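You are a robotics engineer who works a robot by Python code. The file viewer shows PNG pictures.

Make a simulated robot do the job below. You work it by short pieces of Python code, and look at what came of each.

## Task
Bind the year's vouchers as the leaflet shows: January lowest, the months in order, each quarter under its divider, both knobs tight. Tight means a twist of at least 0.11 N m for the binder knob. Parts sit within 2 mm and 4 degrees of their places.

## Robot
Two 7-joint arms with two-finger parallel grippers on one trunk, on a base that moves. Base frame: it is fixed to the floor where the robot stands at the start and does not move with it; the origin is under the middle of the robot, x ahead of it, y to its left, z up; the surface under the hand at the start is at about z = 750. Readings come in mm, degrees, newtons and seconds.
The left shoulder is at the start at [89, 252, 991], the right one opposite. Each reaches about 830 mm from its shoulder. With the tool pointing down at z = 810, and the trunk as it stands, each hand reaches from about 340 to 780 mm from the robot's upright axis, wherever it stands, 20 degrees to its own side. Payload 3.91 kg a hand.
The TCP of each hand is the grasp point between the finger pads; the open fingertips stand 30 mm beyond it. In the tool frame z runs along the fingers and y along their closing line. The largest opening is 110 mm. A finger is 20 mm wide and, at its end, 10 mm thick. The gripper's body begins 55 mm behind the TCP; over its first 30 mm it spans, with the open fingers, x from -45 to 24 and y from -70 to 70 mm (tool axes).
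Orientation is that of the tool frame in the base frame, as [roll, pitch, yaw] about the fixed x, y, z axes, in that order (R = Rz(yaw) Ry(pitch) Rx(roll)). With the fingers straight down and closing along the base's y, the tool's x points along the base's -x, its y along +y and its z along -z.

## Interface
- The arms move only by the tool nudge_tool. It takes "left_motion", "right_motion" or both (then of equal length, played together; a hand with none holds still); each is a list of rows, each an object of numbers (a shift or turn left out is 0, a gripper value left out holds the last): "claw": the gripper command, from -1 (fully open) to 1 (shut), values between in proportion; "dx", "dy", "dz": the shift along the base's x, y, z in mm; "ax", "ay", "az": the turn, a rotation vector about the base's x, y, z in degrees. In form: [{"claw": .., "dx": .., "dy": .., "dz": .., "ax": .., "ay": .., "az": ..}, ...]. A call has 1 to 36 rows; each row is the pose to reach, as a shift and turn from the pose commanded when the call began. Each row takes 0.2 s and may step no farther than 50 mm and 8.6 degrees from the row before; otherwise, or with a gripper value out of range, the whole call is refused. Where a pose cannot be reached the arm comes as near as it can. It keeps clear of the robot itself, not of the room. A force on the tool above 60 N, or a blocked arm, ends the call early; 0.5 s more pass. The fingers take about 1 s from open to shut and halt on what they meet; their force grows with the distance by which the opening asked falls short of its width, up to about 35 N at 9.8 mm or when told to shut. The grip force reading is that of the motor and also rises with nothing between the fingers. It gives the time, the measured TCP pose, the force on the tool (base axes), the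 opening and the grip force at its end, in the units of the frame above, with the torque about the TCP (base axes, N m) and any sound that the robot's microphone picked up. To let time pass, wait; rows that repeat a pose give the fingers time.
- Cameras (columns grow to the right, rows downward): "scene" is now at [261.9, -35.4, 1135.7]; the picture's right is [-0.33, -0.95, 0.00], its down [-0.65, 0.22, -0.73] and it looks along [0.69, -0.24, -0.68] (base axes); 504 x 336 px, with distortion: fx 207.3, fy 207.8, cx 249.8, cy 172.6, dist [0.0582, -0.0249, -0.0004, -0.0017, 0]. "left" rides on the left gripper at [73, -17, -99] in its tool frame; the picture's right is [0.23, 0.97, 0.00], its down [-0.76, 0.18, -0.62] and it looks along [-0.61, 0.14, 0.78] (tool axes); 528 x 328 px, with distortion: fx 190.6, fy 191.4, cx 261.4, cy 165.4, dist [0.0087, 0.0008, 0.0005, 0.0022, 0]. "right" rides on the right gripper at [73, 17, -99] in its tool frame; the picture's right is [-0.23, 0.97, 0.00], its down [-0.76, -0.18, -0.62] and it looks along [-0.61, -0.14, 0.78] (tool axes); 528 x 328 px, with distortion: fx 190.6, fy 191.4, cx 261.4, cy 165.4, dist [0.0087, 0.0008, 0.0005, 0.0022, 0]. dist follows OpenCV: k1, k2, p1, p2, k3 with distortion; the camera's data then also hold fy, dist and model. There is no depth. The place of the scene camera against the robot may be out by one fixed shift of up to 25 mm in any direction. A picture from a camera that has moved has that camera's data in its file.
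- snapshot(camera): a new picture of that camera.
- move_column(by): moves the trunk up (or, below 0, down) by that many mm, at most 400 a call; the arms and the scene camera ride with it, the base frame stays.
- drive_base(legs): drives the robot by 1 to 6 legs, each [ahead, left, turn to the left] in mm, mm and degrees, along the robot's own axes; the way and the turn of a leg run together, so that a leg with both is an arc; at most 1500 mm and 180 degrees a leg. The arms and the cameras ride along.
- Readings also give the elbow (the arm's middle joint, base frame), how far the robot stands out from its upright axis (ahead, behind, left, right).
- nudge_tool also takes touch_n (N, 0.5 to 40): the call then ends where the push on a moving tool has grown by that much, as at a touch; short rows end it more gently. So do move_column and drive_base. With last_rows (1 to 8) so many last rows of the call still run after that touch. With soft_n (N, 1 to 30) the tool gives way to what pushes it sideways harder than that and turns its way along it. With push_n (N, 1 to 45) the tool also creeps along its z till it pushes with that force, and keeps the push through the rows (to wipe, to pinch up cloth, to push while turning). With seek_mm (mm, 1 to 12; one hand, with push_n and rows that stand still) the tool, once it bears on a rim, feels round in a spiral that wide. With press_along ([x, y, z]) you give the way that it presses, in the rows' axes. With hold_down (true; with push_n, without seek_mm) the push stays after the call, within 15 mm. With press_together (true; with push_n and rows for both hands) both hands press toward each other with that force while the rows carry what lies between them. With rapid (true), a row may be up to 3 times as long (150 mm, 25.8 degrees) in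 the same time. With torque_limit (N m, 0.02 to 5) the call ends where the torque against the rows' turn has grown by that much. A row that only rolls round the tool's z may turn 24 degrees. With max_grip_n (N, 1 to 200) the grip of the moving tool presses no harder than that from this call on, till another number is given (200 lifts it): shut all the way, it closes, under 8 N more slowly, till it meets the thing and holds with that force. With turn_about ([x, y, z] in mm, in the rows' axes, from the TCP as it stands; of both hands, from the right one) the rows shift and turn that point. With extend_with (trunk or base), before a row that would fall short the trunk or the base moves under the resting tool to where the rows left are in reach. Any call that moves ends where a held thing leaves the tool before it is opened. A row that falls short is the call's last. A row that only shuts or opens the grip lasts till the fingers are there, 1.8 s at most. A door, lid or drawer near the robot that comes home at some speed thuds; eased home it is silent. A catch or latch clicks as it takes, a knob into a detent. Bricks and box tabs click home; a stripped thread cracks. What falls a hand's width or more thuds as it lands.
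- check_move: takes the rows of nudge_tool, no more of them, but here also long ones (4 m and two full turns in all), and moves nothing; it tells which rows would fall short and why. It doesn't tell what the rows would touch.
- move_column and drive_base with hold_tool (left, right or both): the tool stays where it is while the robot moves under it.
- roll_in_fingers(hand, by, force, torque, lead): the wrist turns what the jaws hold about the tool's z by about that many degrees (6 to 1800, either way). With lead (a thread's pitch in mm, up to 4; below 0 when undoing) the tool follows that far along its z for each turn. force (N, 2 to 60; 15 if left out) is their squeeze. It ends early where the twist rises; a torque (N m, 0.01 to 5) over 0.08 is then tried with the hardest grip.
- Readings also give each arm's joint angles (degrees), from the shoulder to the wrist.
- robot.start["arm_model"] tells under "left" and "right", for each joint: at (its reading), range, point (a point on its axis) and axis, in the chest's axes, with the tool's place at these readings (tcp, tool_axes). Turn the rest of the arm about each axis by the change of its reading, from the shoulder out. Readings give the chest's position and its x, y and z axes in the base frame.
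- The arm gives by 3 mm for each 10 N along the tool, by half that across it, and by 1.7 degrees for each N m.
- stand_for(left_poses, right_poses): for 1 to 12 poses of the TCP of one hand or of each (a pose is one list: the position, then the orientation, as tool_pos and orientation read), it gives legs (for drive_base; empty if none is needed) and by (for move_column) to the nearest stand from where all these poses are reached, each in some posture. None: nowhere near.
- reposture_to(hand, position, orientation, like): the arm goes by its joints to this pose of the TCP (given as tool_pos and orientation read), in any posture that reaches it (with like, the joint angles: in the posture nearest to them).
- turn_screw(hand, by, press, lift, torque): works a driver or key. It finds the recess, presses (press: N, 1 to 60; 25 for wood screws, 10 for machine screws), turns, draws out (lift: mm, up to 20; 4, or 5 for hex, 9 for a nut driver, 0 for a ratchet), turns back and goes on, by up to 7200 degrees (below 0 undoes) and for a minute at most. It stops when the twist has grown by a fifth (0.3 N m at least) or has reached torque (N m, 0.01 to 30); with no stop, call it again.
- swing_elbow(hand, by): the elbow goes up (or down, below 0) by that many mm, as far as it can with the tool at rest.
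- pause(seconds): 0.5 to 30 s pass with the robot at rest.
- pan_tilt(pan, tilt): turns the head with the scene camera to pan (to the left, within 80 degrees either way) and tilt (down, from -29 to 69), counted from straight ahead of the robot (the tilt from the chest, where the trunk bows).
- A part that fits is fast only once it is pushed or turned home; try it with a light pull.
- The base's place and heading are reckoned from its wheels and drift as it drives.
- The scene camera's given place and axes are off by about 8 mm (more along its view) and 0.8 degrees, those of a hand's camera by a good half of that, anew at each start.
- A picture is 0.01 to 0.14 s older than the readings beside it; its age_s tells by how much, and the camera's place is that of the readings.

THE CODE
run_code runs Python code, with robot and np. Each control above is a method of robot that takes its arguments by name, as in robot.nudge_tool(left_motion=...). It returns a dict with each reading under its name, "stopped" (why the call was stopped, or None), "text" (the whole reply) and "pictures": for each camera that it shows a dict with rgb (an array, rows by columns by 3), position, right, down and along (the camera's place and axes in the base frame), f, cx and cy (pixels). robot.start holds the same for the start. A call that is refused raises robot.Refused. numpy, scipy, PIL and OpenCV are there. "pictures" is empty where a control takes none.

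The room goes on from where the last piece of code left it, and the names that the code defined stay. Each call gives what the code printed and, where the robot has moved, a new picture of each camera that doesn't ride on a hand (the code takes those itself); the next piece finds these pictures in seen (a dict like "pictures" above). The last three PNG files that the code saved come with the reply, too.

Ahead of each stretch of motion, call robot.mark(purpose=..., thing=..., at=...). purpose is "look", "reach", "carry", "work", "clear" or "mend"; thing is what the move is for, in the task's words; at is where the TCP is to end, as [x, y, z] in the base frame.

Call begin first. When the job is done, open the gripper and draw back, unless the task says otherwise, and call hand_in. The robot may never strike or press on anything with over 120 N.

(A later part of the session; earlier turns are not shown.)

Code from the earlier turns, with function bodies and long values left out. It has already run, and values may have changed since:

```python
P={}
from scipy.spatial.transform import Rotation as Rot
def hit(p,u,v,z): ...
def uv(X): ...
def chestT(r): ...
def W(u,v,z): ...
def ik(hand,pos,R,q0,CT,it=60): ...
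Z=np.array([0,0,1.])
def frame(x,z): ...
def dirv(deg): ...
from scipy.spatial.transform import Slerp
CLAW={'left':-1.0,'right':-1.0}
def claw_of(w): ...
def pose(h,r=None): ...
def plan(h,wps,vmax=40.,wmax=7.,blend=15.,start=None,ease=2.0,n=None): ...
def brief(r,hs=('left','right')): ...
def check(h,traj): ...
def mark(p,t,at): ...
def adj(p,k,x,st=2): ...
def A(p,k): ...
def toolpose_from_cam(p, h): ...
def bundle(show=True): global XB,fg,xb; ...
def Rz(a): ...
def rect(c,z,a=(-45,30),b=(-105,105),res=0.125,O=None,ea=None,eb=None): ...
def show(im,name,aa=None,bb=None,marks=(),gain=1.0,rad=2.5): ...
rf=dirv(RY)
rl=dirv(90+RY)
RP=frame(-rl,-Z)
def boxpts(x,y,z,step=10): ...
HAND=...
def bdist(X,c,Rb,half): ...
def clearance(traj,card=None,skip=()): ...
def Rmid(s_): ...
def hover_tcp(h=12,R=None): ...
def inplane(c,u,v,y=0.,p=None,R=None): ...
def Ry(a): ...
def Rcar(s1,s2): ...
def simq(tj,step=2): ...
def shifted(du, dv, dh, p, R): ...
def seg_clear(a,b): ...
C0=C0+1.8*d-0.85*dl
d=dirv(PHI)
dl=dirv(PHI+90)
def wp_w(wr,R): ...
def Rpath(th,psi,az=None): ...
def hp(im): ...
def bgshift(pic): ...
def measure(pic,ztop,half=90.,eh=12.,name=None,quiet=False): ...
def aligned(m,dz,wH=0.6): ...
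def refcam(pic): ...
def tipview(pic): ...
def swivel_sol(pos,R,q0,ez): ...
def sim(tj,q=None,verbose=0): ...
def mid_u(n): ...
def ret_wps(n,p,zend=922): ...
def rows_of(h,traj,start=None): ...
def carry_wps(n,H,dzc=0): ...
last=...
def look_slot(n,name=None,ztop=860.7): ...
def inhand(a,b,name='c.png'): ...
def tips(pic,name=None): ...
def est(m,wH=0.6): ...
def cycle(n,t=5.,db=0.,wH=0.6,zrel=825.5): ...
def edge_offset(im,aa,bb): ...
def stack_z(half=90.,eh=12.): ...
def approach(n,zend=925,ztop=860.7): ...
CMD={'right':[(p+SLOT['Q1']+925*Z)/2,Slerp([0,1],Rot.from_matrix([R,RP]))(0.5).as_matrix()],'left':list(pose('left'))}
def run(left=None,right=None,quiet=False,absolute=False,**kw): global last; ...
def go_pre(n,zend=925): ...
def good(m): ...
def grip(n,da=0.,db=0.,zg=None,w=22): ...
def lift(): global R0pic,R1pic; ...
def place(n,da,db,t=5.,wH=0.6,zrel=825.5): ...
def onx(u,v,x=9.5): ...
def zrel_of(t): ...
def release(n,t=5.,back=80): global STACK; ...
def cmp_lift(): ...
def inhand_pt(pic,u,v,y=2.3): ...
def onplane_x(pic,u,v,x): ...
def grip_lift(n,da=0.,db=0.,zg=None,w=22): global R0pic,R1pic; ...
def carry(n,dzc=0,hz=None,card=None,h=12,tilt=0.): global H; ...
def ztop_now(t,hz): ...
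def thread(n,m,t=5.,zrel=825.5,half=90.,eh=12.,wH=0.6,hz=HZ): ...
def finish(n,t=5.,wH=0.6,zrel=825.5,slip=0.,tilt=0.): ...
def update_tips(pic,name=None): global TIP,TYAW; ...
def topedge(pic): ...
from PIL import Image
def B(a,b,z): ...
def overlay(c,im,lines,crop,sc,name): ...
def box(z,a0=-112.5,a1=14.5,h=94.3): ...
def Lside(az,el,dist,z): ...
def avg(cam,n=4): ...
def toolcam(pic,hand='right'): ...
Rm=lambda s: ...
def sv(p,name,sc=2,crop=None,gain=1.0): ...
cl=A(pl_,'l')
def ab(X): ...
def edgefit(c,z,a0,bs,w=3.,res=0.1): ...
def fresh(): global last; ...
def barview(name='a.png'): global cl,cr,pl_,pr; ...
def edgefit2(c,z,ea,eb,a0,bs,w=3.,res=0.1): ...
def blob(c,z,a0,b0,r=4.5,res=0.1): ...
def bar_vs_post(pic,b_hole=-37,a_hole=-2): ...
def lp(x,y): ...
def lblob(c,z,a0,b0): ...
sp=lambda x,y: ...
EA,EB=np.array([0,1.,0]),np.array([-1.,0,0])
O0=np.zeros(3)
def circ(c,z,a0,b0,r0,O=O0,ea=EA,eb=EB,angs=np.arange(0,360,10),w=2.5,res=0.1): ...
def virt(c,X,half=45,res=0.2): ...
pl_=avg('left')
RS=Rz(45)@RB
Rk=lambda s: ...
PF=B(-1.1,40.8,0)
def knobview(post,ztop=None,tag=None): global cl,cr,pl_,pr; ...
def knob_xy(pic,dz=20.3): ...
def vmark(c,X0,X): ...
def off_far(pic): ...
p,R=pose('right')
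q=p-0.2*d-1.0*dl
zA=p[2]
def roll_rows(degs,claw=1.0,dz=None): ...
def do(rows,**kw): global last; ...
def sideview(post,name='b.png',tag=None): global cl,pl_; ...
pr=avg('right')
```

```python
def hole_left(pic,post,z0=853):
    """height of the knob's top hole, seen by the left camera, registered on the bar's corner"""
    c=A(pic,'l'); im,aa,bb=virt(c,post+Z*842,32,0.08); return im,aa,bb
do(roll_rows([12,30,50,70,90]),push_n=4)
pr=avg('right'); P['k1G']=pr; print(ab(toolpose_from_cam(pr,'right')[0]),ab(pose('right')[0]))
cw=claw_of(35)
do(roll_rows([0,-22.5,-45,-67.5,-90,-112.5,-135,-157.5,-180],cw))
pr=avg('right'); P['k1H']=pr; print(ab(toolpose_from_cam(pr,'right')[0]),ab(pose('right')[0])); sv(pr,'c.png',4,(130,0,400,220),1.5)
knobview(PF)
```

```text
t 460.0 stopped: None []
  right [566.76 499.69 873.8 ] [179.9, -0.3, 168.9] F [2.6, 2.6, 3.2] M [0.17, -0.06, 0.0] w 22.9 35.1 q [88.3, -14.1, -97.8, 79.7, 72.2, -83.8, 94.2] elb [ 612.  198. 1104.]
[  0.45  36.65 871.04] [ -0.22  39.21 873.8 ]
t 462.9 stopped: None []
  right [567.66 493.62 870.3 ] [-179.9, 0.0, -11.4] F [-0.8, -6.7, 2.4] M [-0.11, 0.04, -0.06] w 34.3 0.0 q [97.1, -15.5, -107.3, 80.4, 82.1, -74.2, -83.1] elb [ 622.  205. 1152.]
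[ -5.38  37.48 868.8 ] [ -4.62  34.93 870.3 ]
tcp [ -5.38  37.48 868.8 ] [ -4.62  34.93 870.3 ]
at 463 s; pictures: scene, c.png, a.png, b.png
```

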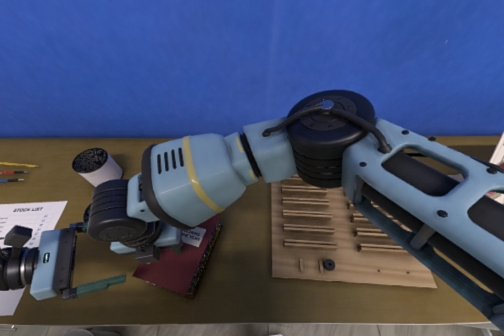

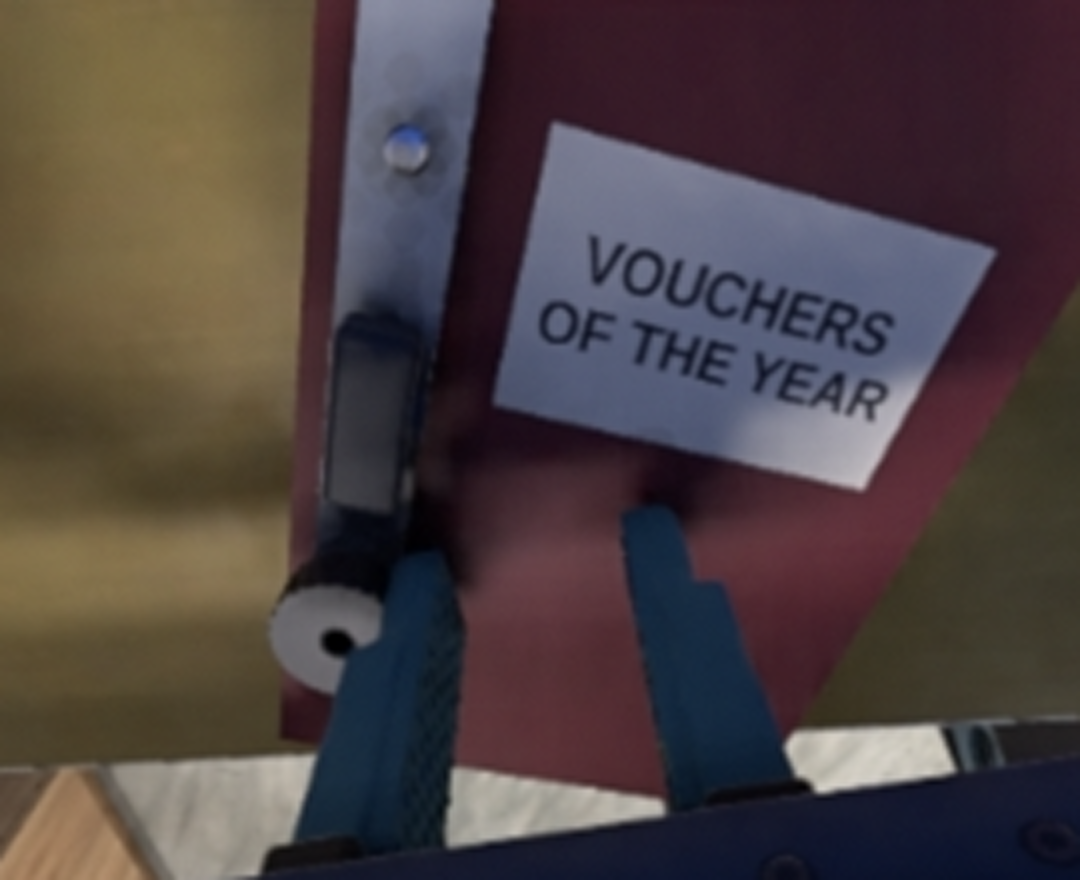

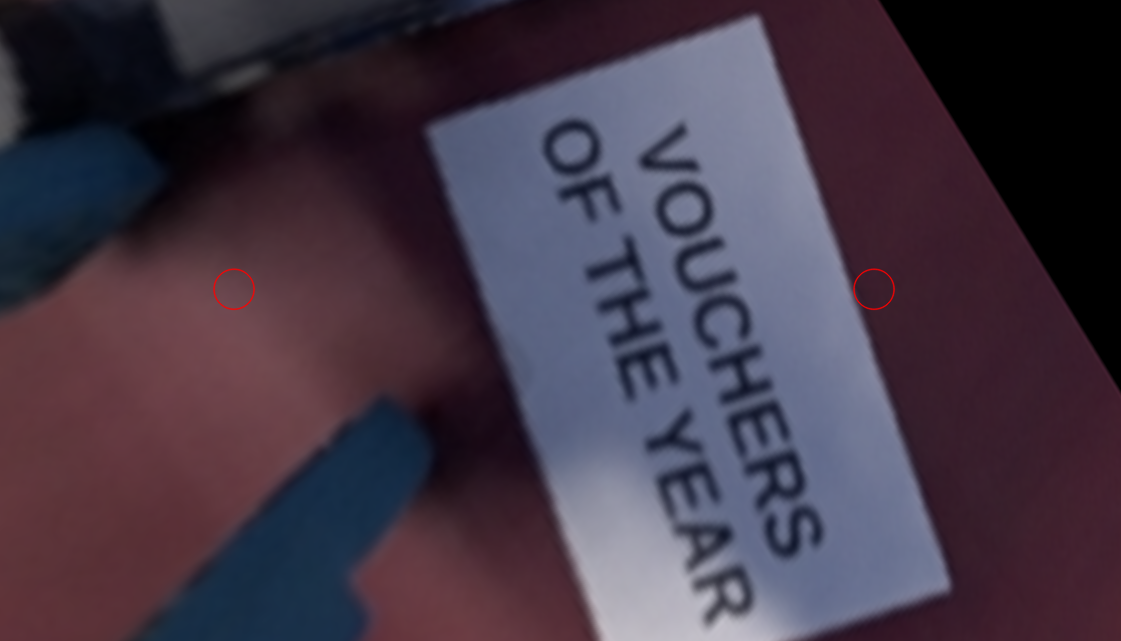

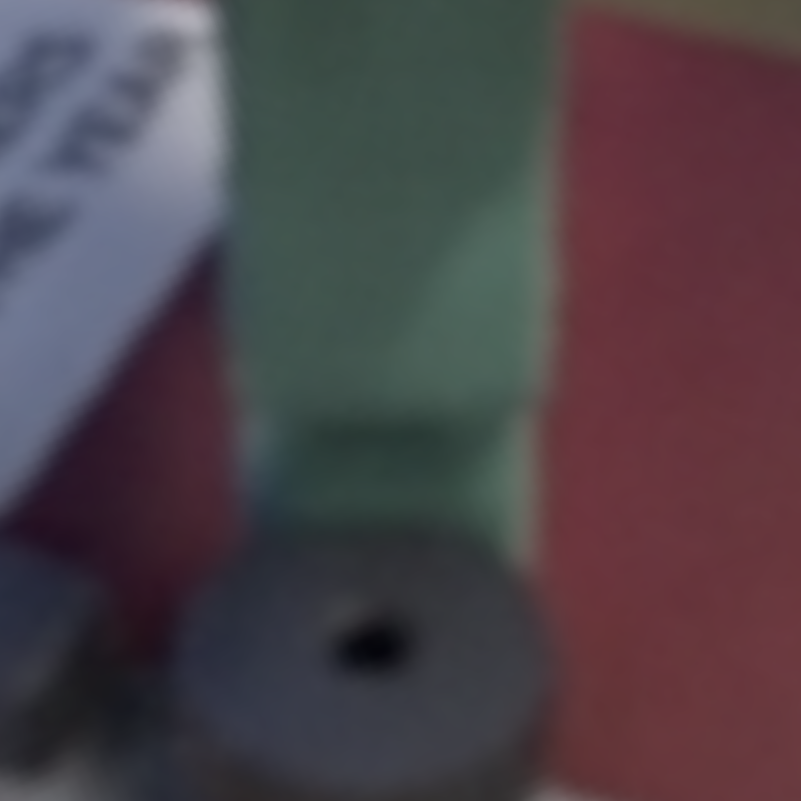

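```python
sv(pl_,'a.png',2); ss=avg('scene'); sv(ss,'b.png',6,(90,170,270,330),1.4); sv(P['k1G'],'c.png',4,(130,0,400,220),1.5)
print(last['text'][:1500])
```

```text
time: 462.9
left_tool_pos: [730.0, 364.6, 890.0]
left_orientation: [-180.0, -64.8, -91.1]
left_contact_force: [0.3, -0.3, 0.6]
left_moment: [-0.02, 0.01, -0.03]
left_grip_width: 108.6
left_grasp_force: 0.0
left_joint angles: [68.9, 81.2, -95.3, 114.2, -17.6, 32.5, -118.1]
left_elbow: [574.2, 719.9, 1162.3]
right_tool_pos: [705.5, 261.1, 870.3]
right_orientation: [-179.9, 0.0, -11.4]
right_contact_force: [-0.8, -6.7, 2.4]
right_moment: [-0.11, 0.04, -0.06]
right_grip_width: 34.3
right_grasp_force: 0.0
right_joint angles: [97.1, -15.5, -107.3, 80.4, 82.1, -74.2, -83.1]
right_elbow: [654.0, -27.5, 1151.8]
right joints allow a turn about the tool's z of: [260.0, -90.0]
trunk travel left (down, up): [-468.0, 47.0]
robot x, y, heading: [347.0, 184.1, -12.9]
stands out: [431.0, 280.0, 643.0, 320.0]
chest position: [365.8, 174.9, 1219.5]
chest axes: [[0.9294, -0.2131, -0.3013], [0.2237, 0.9747, 0.0005], [0.2936, -0.0679, 0.9535]]
head pan, tilt: [-7.9, 56.0]
at 463 s; pictures: a.png, b.png, c.png
```

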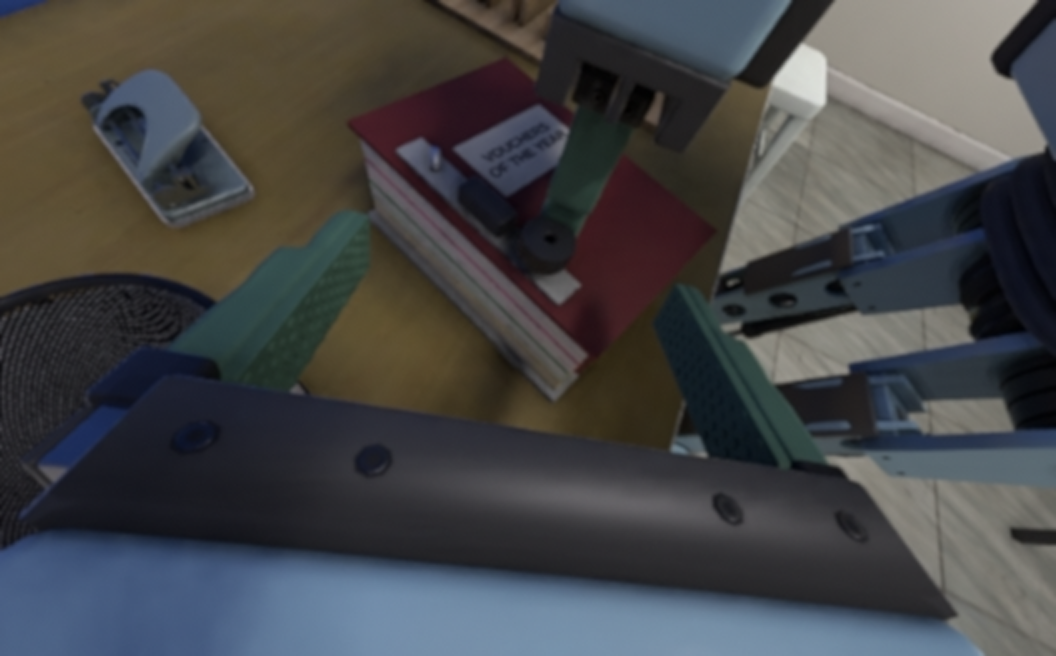

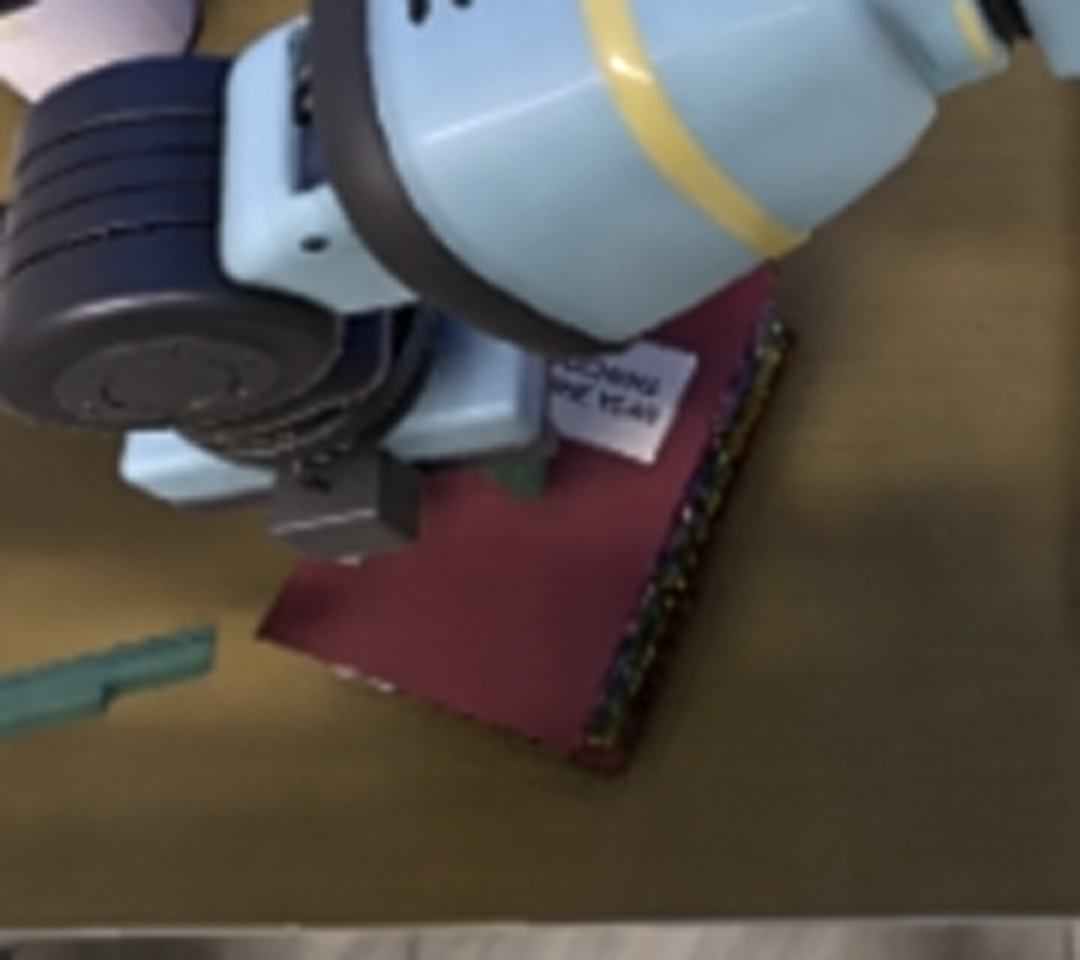

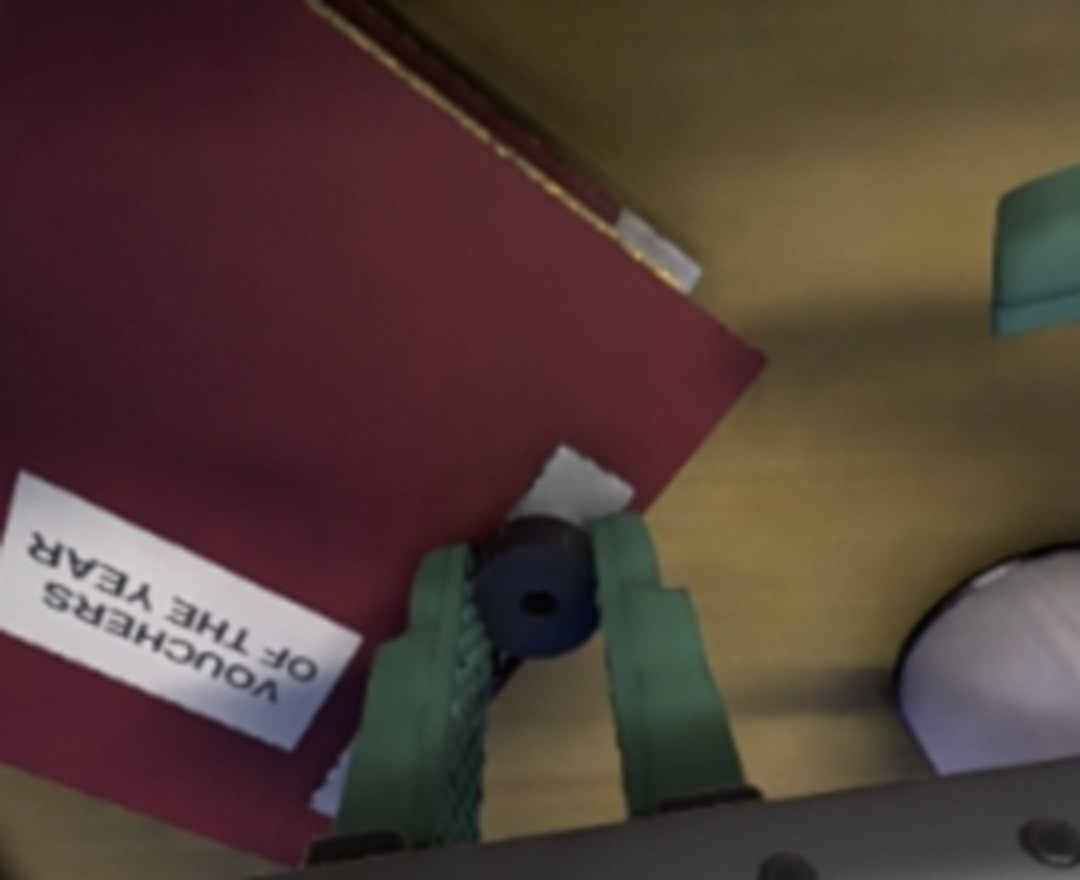

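```python
cr=A(pr,'r'); cl=A(pl_,'l')
rp=lambda x,y:(130+(x+0.5)/4-0.5,(y+0.5)/4-0.5)
lab=[ab(hit(cr,*rp(*xy),825.7))[:2] for xy in ((553,122),(997,250),(865,492),(493,403))]; print(np.round(lab,1))
e=(lab[0]-lab[1]+lab[3]-lab[2]); yaw=np.degrees(np.arctan2(e[1],e[0])); print('yaw',yaw)
C0o,do_,dlo=C0.copy(),d.copy(),dl.copy()
d1=Rz(yaw)@d; dl1=Rz(yaw)@dl
# the label's corner lay at (-23.2,-6.7) from the near post
Xl=hit(cr,*rp(553,122),825.7); Cn=Xl+23.2*d1+47.0*dl1; Cn[2]=0; print(uv(Cn),ab(Cn))
ims=[]
for c_ in (cr,cl):
    im,aa,bb=rect(c_,828.5,a=(-35,30),b=(-70,70),res=0.125,O=Cn,ea=d1,eb=dl1); ims.append(show(np.clip(im/255*1.6,0,1)**0.75*255,None,aa,bb,[(0,40,3),(0,-40,3),(9,62,.5),(-9,62,.5),(9,-62,.5),(-9,-62,.5)]))
Image.fromarray(np.vstack(ims)).save('a.png')
X0=Cn+25*dl1+Z*840; im,aa,bb=virt(cl,X0,42,0.08); show(np.clip(im/255*1.8,0,1)**0.7*255,'b.png');
```

```text
[[ 32.9 -24.6]
 [-40.1 -49.4]
 [-54.8  -7. ]
 [ 18.8  17.5]]
yaw 18.559967330821753
[599.87 525.37   0.  ] [39.96 27.31  0.  ]
at 463 s; pictures: a.png, b.png
```

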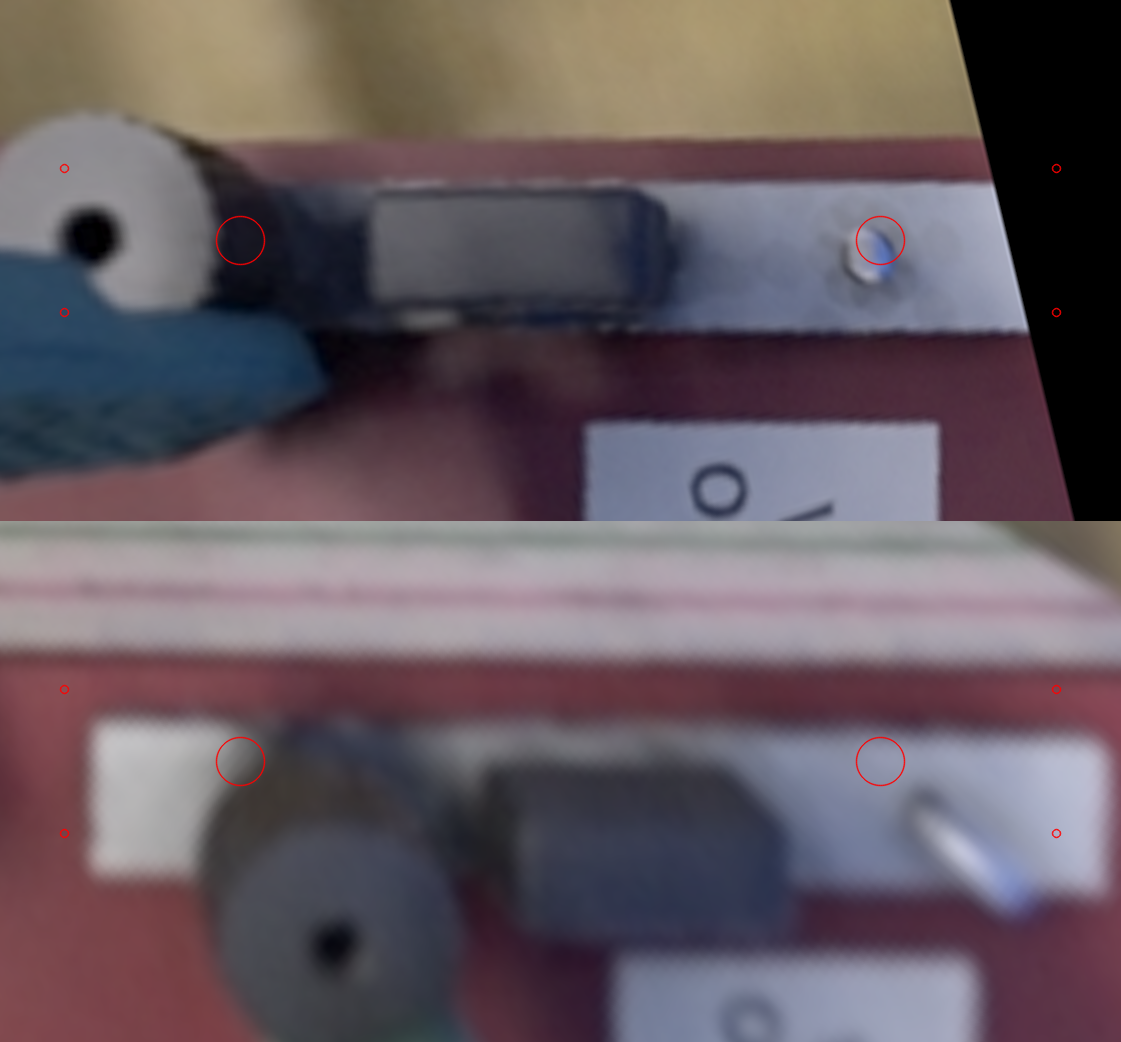

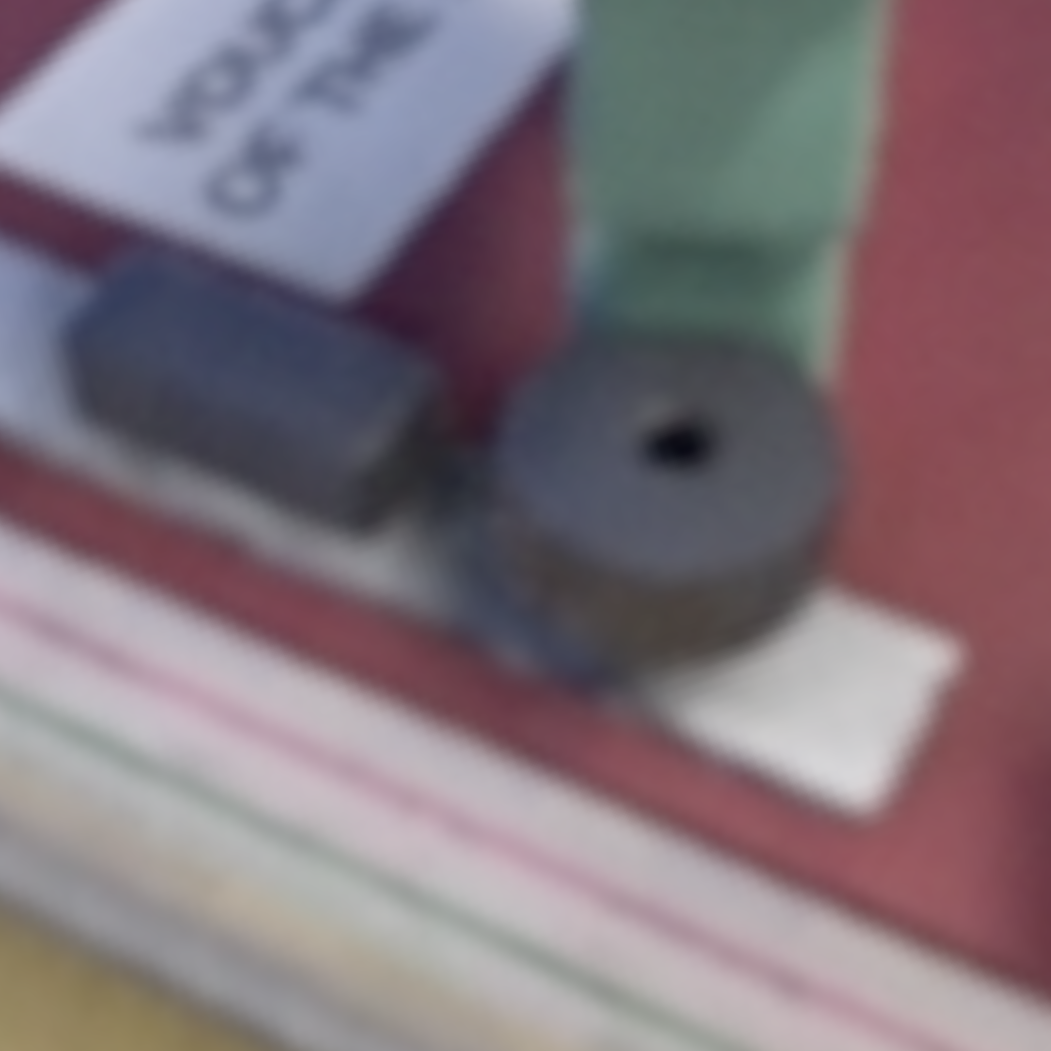

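```python
def ab1(X): return np.array([(X-Cn)@d1,(X-Cn)@dl1,X[2]])
print(ab1(cr['position']),ab1(cl['position']),ab1(pose('right')[0]),ab1(toolpose_from_cam(pr,'right')[0]))
def height(cam,true,app):
    c=cam[:2]; u=(np.array(app)-c); n=np.linalg.norm(u); u/=n; s_=(np.array(true)-c)@u/n; return round((cam[2]-828.5)*(1-s_),1), round(float(np.cross(u,np.array(true)-c)),1)
print('knob R',height(ab1(cr['position']),(-2,41.25),(0.4,58.75)),'knob L',height(ab1(cl['position']),(-4.5,36.3),(-23,28.4)))
print('block R',height(ab1(cr['position']),(-2,16.25),(-1,23.75)),'block L',height(ab1(cl['position']),(-5.3-6,-3.8-15),(-21.9,-28.2)))
print('tip L',height(ab1(cl['position']),(-6,-45.5),(-16.5,-56.8)))
print('before: ',height(ab(A(P['k1F'],'l')['position']),(0,0),(1,1)))
```

```text
[-17.73 -52.31 970.34] [109.1   83.43 988.56] [-39.83  21.42 870.3 ] [-39.74  24.08 868.8 ]
knob R (np.float64(22.3), -0.5) knob L (np.float64(22.5), -0.2)
block R (np.float64(13.7), -0.6) block L (np.float64(13.2), -0.3)
tip L (np.float64(13.1), 0.3)
before:  (np.float64(-1.2), -0.1)
at 463 s; pictures: none, as the robot has not moved
```

```python
def B1(a,b,z): return np.r_[(Cn+a*d1+b*dl1)[:2],z]
RB1=frame(-dl1,-Z); RS1=Rz(44)@RB1; PF1=B1(-0.9,38.4,0)
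p,R=pose('right'); away=p-PF1; away[2]=0; away/=np.linalg.norm(away); cw=claw_of(38)
tj=[(p+2*away,R,claw_of(35)),(p+3*away+6*Z,R,claw_of(35))]; st=tj[-1]
tj+=plan('right',[(np.r_[(p+3*away)[:2],890],R,cw),(PF1+Z*890,RS1,cw),(PF1+Z*886,RS1,cw)],vmax=16,wmax=7,blend=3,start=st)
pl,Rl=pose('left'); tl=plan('left',[(pl+42*dirv(108)+4*Z,Rl,-1)],vmax=12,blend=3)
print(len(tj),len(tl),[ab1(t[0]).round(1).tolist() for t in tj]); print(check('right',tj),check('left',tl)); print(sim(tj))
print(check('right',tj+[(PF1+Z*870,RS1,cw)]+[(PF1+Z*868,Rz(-k)@RS1,cw) for k in (30,60,90)]))
```

```text
8 6 [[-41.7, 20.6, 870.3], [-42.6, 20.2, 876.3], [-42.6, 20.2, 878.5], [-40.1, 21.3, 889.6], [-26.3, 27.3, 890.0], [-11.9, 33.6, 890.0], [-1.2, 38.3, 887.8], [-0.9, 38.4, 886.0]]
right hand would fall short: row 6, 7, 8 (row 6: the arm would meet the robot's body; short by 14.0 mm and 6.0 degrees; no clear posture reaches the last pose from here; it does with the base 71.0 mm ahead and 71.0 to the left; it does with the tool turned by [15.0, 2.0, 0.0] degrees about the base axes; with extend_with the robot looks for a place from which the rows are in reach) every row is in reach
(array([  97.4 ,  -22.82, -105.76,   70.21,   85.03,  -75.87, -104.15]), 7, np.float64(0.0), 1000000000)
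right hand would fall short: row 6, 7, 8, 9, 10, 11, 12 (row 6: the arm would meet the robot's body; short by 14.0 mm and 6.0 degrees; no clear posture reaches the last pose from here; it does with the base 71.0 mm ahead and 71.0 to the left; it does with the tool turned by [15.0, 2.0, 0.0] degrees about the base axes; with extend_with the robot looks for a place from which the rows are in reach)
at 463 s; pictures: scene
```

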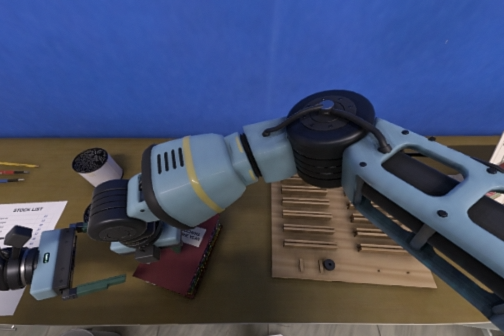

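```python
def check2(tl,tr):
    n=max(len(tl),len(tr)); tl=tl+[tl[-1]]*(n-len(tl)); tr=tr+[tr[-1]]*(n-len(tr))
    return robot.check_move(left_motion=rows_of('left',tl),right_motion=rows_of('right',tr))['text']
ext=[(PF1+Z*870,RS1,cw)]+[(PF1+Z*868,Rz(-k)@RS1,cw) for k in (30,60,90)]
print(check2(tl,tj+ext))
for back in (60,90,130):
    t_=plan('left',[(pl+back*dirv(108)+4*Z,Rl,-1)],vmax=40,blend=3); print(back,check2(t_,tj+ext)[:200])
print(uv(PF1))
```

```text
right hand would fall short: row 6, 7, 8, 9, 10, 11, 12 (row 6: the arm would meet the robot's body; short by 14.0 mm and 6.0 degrees; no clear posture reaches the last pose from here; it does with the base 71.0 mm ahead and 71.0 to the left; it does with the tool turned by [15.0, 2.0, 0.0] degrees about the base axes; with extend_with the robot looks for a place from which the rows are in reach)
60 right hand would fall short: row 6, 7, 8, 9, 10, 11, 12 (row 6: the arm would meet the robot's body; short by 14.0 mm and 6.0 degrees; no clear posture reaches the last pose from here; it does with th
90 right hand would fall short: row 6, 7, 8, 9, 10, 11, 12 (row 6: the arm would meet the robot's body; short by 14.0 mm and 6.0 degrees; no clear posture reaches the last pose from here; it does with th
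130 right hand would fall short: row 6, 7, 8, 9, 10, 11, 12 (row 6: the arm would meet the robot's body; short by 14.0 mm and 6.0 degrees; no clear posture reaches the last pose from here; it does with th
[562.91 535.83   0.  ]
at 463 s; pictures: scene
```

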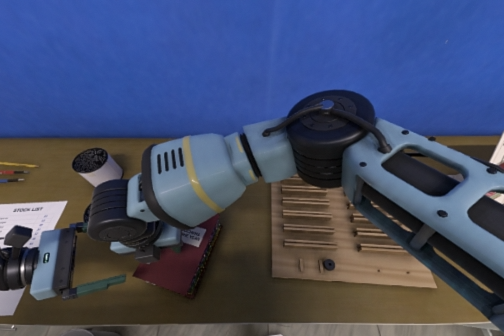

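```python
RLS=frame(Rz(44)@dl1,-Z); K2=W(545.3,155.1,0)+4.8*rf-51.2*rl; print(uv(K2))
p,R=pose('right'); pl,Rl=pose('left'); c46=claw_of(46)
tr=[(p+2*away,R,claw_of(35)),(p+3*away+6*Z,R,claw_of(35))]
Rq=lambda s:Slerp([0,1],Rot.from_matrix([R,RP]))(s).as_matrix()
tr+=plan('right',[(np.r_[(p+4*away)[:2],890],R,claw_of(38),0.6),(W(590,330,888),Rq(0.45),c46),(W(575,160,852),Rq(0.9),c46),(K2+Z*826,RP,c46,0.7)],vmax=45,wmax=7.5,blend=10,start=tr[-1])
Rl_=lambda s:Slerp([0,1],Rot.from_matrix([Rl,RLS]))(s).as_matrix()
tl=[(pl,Rl,-1)]*5+plan('left',[(0.5*pl+0.5*(PF1+Z*892)+Z*18,Rl_(0.55),claw_of(70)),(PF1+Z*903,Rl_(0.92),c46),(PF1+Z*892,RLS,c46)],vmax=30,wmax=7.5,blend=10)
print(len(tr),len(tl),check2(tl,tr)); print([ab1(t[0]).round().tolist() for t in tr[:8]])
q=np.array(last['left_joint angles']); CT=chestT(last)
for i,(a_,b_,c_) in enumerate(tl):
    q,e_,pts=ik('left',a_,b_,q,CT); w=(1-c_)*55
    F=np.array([[x,s*(w/2+y),30] for x in (-10,10) for y in (0,10) for s in (1,-1)])@b_.T+a_
    Hr=HAND@tr[min(i,len(tr)-1)][1].T+tr[min(i,len(tr)-1)][0]; Hl=(HAND*[1,-1,1])@b_.T+a_
    if i%2: print(i,uv(a_).round(),q.round(),'tips z',F[:,2].min().round(),'hands',np.linalg.norm(Hr[:,None]-Hl[None],axis=2).min().round())
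print(check2(tl+[(PF1+Z*870,RLS,cw)]+[(PF1+Z*868,Rz(-k)@RLS,cw) for k in (30,60,90)],tr+[(K2+Z*793,RP,cw)]))
PN1=B1(-0.9,-41.6,0); print(uv(PN1),check('right',[(p+Z*25,R,cw),(PN1+Z*890,RS1,cw),(PN1+Z*866,RS1,cw)]+[(PN1+Z*866,Rz(-k)@RS1,cw) for k in (30,60,90)]))
```

```text
[547.19 103.71   0.  ]
19 21 every row is in reach
[[-42.0, 21.0, 870.0], [-43.0, 20.0, 876.0], [-43.0, 20.0, 879.0], [-55.0, 14.0, 890.0], [-79.0, 3.0, 890.0], [-103.0, -8.0, 889.0], [-126.0, -19.0, 889.0], [-150.0, -30.0, 889.0]]
1 [554. 599. 890.] [  69.   81.  -95.  114.  -18.   33. -118.] tips z 868.0 hands 48.0
3 [554. 599. 890.] [  69.   81.  -95.  114.  -18.   33. -118.] tips z 868.0 hands 66.0
5 [554. 599. 890.] [  69.   81.  -95.  114.  -19.   33. -117.] tips z 868.0 hands 94.0
7 [555. 592. 895.] [  77.   80.  -98.  116.  -38.   35. -106.] tips z 864.0 hands 128.0
9 [556. 583. 900.] [  84.   78. -100.  119.  -56.   40.  -95.] tips z 863.0 hands 168.0
11 [557. 575. 905.] [  89.   74. -101.  121.  -71.   47.  -88.] tips z 865.0 hands 197.0
13 [559. 565. 909.] [  94.   70. -101.  124.  -83.   54.  -83.] tips z 869.0 hands 234.0
15 [561. 553. 906.] [  96.   64. -103.  127.  -93.   61.  -80.] tips z 868.0 hands 270.0
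17 [562. 540. 904.] [  99.   56. -105.  129. -102.   69.  -78.] tips z 870.0 hands 291.0
19 [563. 536. 893.] [  99.   51. -108.  130. -110.   75.  -78.] tips z 862.0 hands 287.0
every row is in reach
[639.36 512.25   0.  ] every row is in reach
at 463 s; pictures: scene
```

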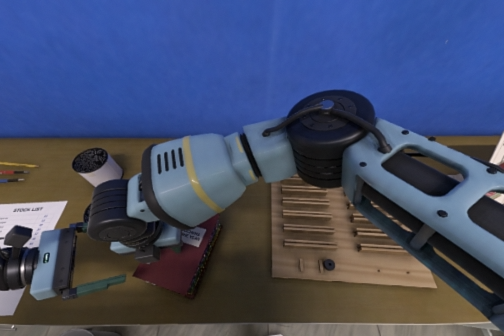

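```python
tr=[(p+4*away,R,claw_of(35)),(p+6*away+5*Z,R,claw_of(35))]
tr+=plan('right',[(np.r_[(p+8*away)[:2],890],R,claw_of(38),0.6),(W(590,330,888),Rq(0.45),c46),(W(575,160,852),Rq(0.9),c46),(K2+Z*826,RP,c46,0.7)],vmax=45,wmax=7.5,blend=10,start=tr[-1])
assert check2(tl,tr).startswith('every')
mark('mend','binder knob',PF1+Z*892); run(left=tl,right=tr)
pl_=avg('left'); P['k1I']=pl_; cl=A(pl_,'l'); print(ab1(toolpose_from_cam(pl_,'left')[0]),ab1(pose('left')[0]),ab1(cl['position']))
sv(pl_,'b.png',2,None,1.3)
im,aa,bb=rect(cl,828.5,a=(-35,35),b=(-70,75),res=0.125,O=Cn,ea=d1,eb=dl1); show(np.clip(im/255*1.6,0,1)**0.75*255,'a.png',aa,bb,[(-0.9,38.4,3),(-0.9,-41.6,3)])
pr=avg('right'); P['k2A']=pr; ct=toolcam(pr); im,aa,bb=rect(ct,773.5-826,a=(-28,28),b=(-30,30),res=0.1,O=O0,ea=EA,eb=EB); show(im,'c.png',aa,bb,[(1.5,0.4,0.4),(1.5,0.4,13)],2.0);
```

```text
t 467.4 stopped: None []
  left [562.52 536.36 889.7 ] [-179.9, -0.2, -173.9] F [-0.1, 0.0, 0.9] M [0.01, -0.02, -0.01] w 45.5 0.0 q [98.6, 50.8, -107.0, 130.1, -110.2, 75.7, -78.2] elb [ 458.  812. 1164.]
  right [546.65 105.65 825.1 ] [-179.4, 0.2, -113.7] F [0.3, -0.5, -0.9] M [0.07, -0.02, -0.02] w 46.3 0.1 q [90.3, 54.1, -117.8, 136.6, 50.1, -70.9, 12.9] elb [ 568. -176. 1136.]
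[  0.64  37.57 889.8 ] [ -0.5   38.93 889.7 ] [-58.93  74.99 981.39]
at 467 s; pictures: scene, b.png, a.png, c.png
```

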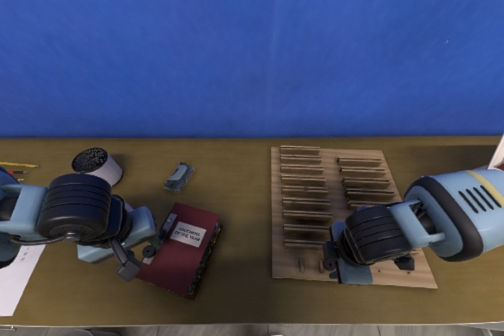

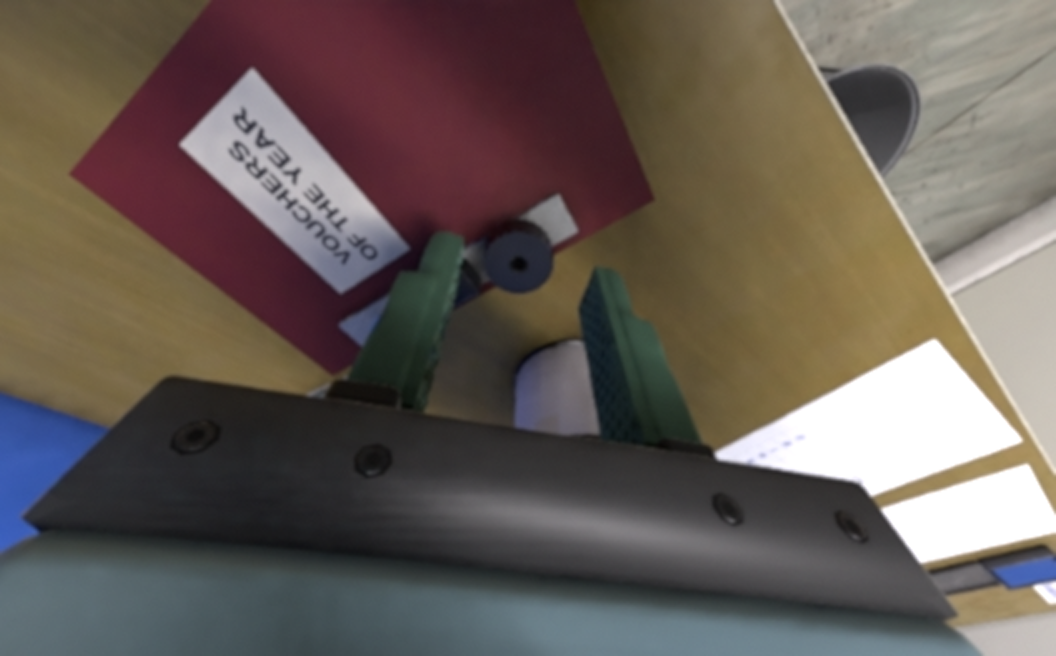

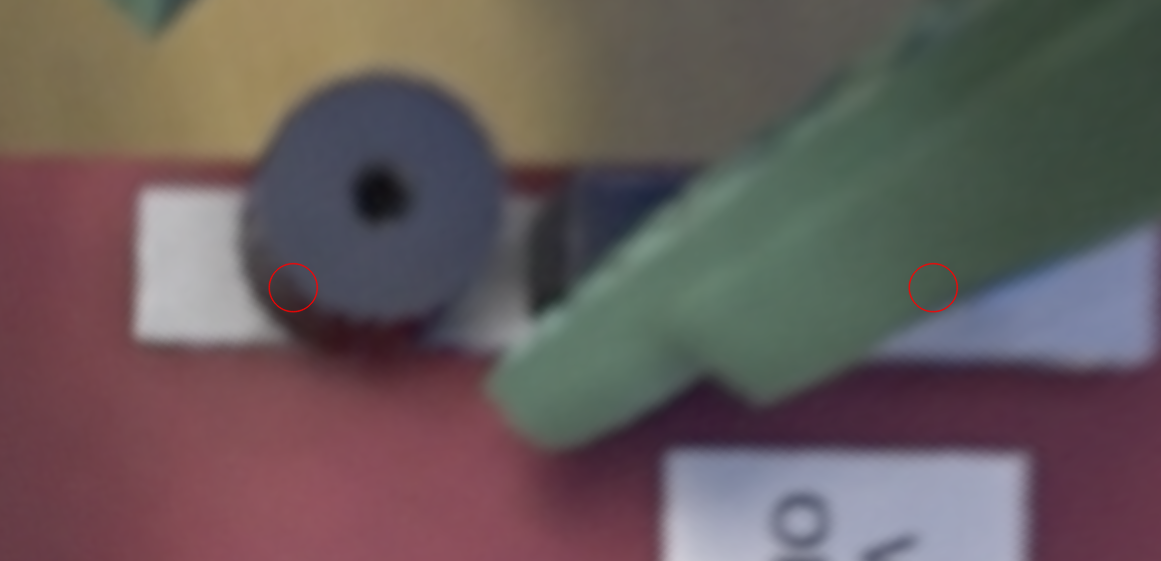

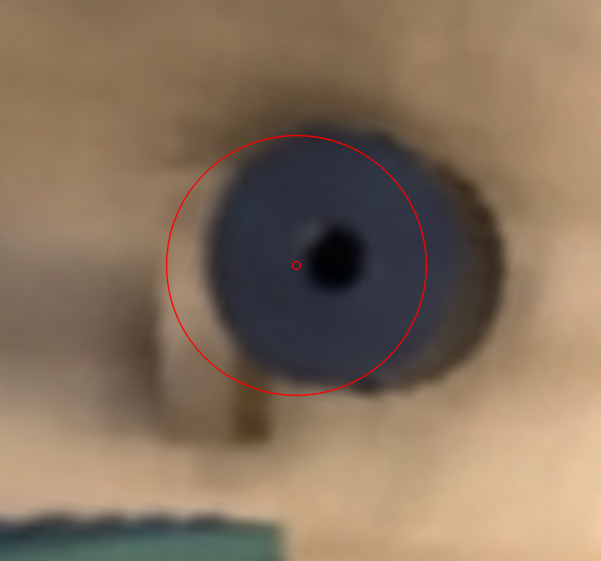

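```python
ctl=toolcam(pl_,'left'); print(ctl['position'])
ims=[]
for c_,z in ((ctl,-30),(toolcam(P['k2A']),-30)):
    im,aa,bb=rect(c_,z,a=(-40,40),b=(-25,25),res=0.09,O=O0,ea=EA,eb=EB)
    ims.append(show(np.clip(im/255*1.5,0,1)**0.75*255,None,aa,bb,[(s*22.9,x,0.4) for s in (1,-1) for x in (-10,10)]+[(s*32.9,x,0.4) for s in (1,-1) for x in (-10,10)]+[(0,0,0.4)]))
Image.fromarray(np.hstack(ims)).save('a.png')
```

```text
[68.75 17.07 91.21]
at 467 s; pictures: a.png
```

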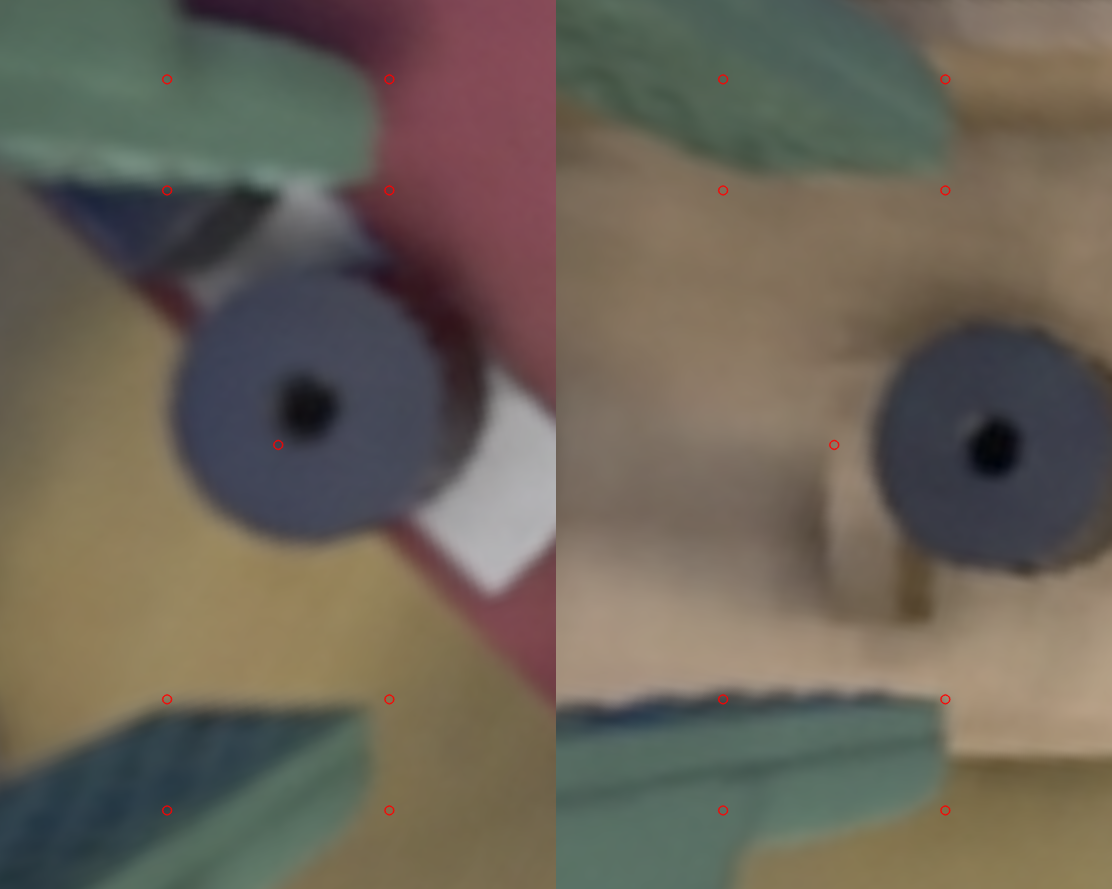

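```python
def delta_to(pic,hand,xyz,Rn,want):
    pc,Rc=toolpose_from_cam(pic,hand); F=np.array([1,-1,-1]); return Rc@(F*np.array(xyz))-Rn@(F*np.array(want))
pl,Rl=pose('left'); p,R=pose('right')
gl=pl+delta_to(pl_,'left',(-1.1,2.66,-37),RLS,(-1.5,-0.2,-16)); gr=p+delta_to(pr,'right',(3.5,2.2,-52),RP,(0.3,1.3,-20.3)); print(ab1(gl),uv(gr))
c38=claw_of(38)
tl=plan('left',[(gl+Z*14,RLS,c38),(gl,RLS,claw_of(36),0.6)],vmax=14,blend=3,n=5); tr=plan('right',[(gr+Z*14,RP,claw_of(40)),(gr,RP,c38,0.6)],vmax=20,blend=4,n=5)
print([ab1(t[0]).round(1).tolist() for t in tl])
mark('reach','binder knob',gl); run(left=tl+[(gl,RLS,1.0)],right=tr+[(gr,RP,1.0)])
pl_=avg('left'); P['k1J']=pl_; pr=avg('right'); P['k2B']=pr; print(knob_xy(pr)[1])
ims=[]
for c_,z in ((toolcam(pl_,'left'),-16),(toolcam(pr),-20.3)):
    im,aa,bb=rect(c_,z,a=(-35,35),b=(-40,25),res=0.11,O=O0,ea=EA,eb=EB); ims.append(show(np.clip(im/255*1.8,0,1)**0.75*255,None,aa,bb,[(0,0,0.4),(0,0,13.1)]))
Image.fromarray(np.hstack(ims)).save('a.png')
cl=A(pl_,'l'); im,aa,bb=rect(cl,831.8,a=(-35,35),b=(-70,75),res=0.125,O=Cn,ea=d1,eb=dl1); show(np.clip(im/255*1.6,0,1)**0.75*255,'b.png',aa,bb,[(0,36,3)]); print(ab1(cl['position']))
```

```text
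[ -3.01  37.33 868.7 ] [547.8  102.62 793.4 ]
[[-0.8, 38.7, 888.8], [-2.9, 37.4, 881.4], [-3.0, 37.3, 874.6], [-3.0, 37.3, 869.3], [-3.0, 37.3, 868.7]]
t 469.3 stopped: None []
  left [564.11 533.86 870.  ] [-179.9, -0.2, -173.9] F [-0.5, 0.1, 0.9] M [0.01, -0.01, 0.01] w 24.7 34.7 q [97.2, 49.3, -109.2, 128.0, -112.7, 73.4, -77.6] elb [ 466.  811. 1159.]
  right [547.59 104.29 794.5 ] [180.0, -0.1, -114.0] F [-0.6, 0.9, -0.2] M [-0.03, -0.01, -0.01] w 24.0 34.8 q [86.6, 52.6, -118.7, 131.7, 47.4, -68.1, 12.2] elb [ 572. -170. 1117.]
[ 0.82 -0.39  3.    0.48]
[-62.67  72.34 959.99]
at 469 s; pictures: scene, a.png, b.png
```

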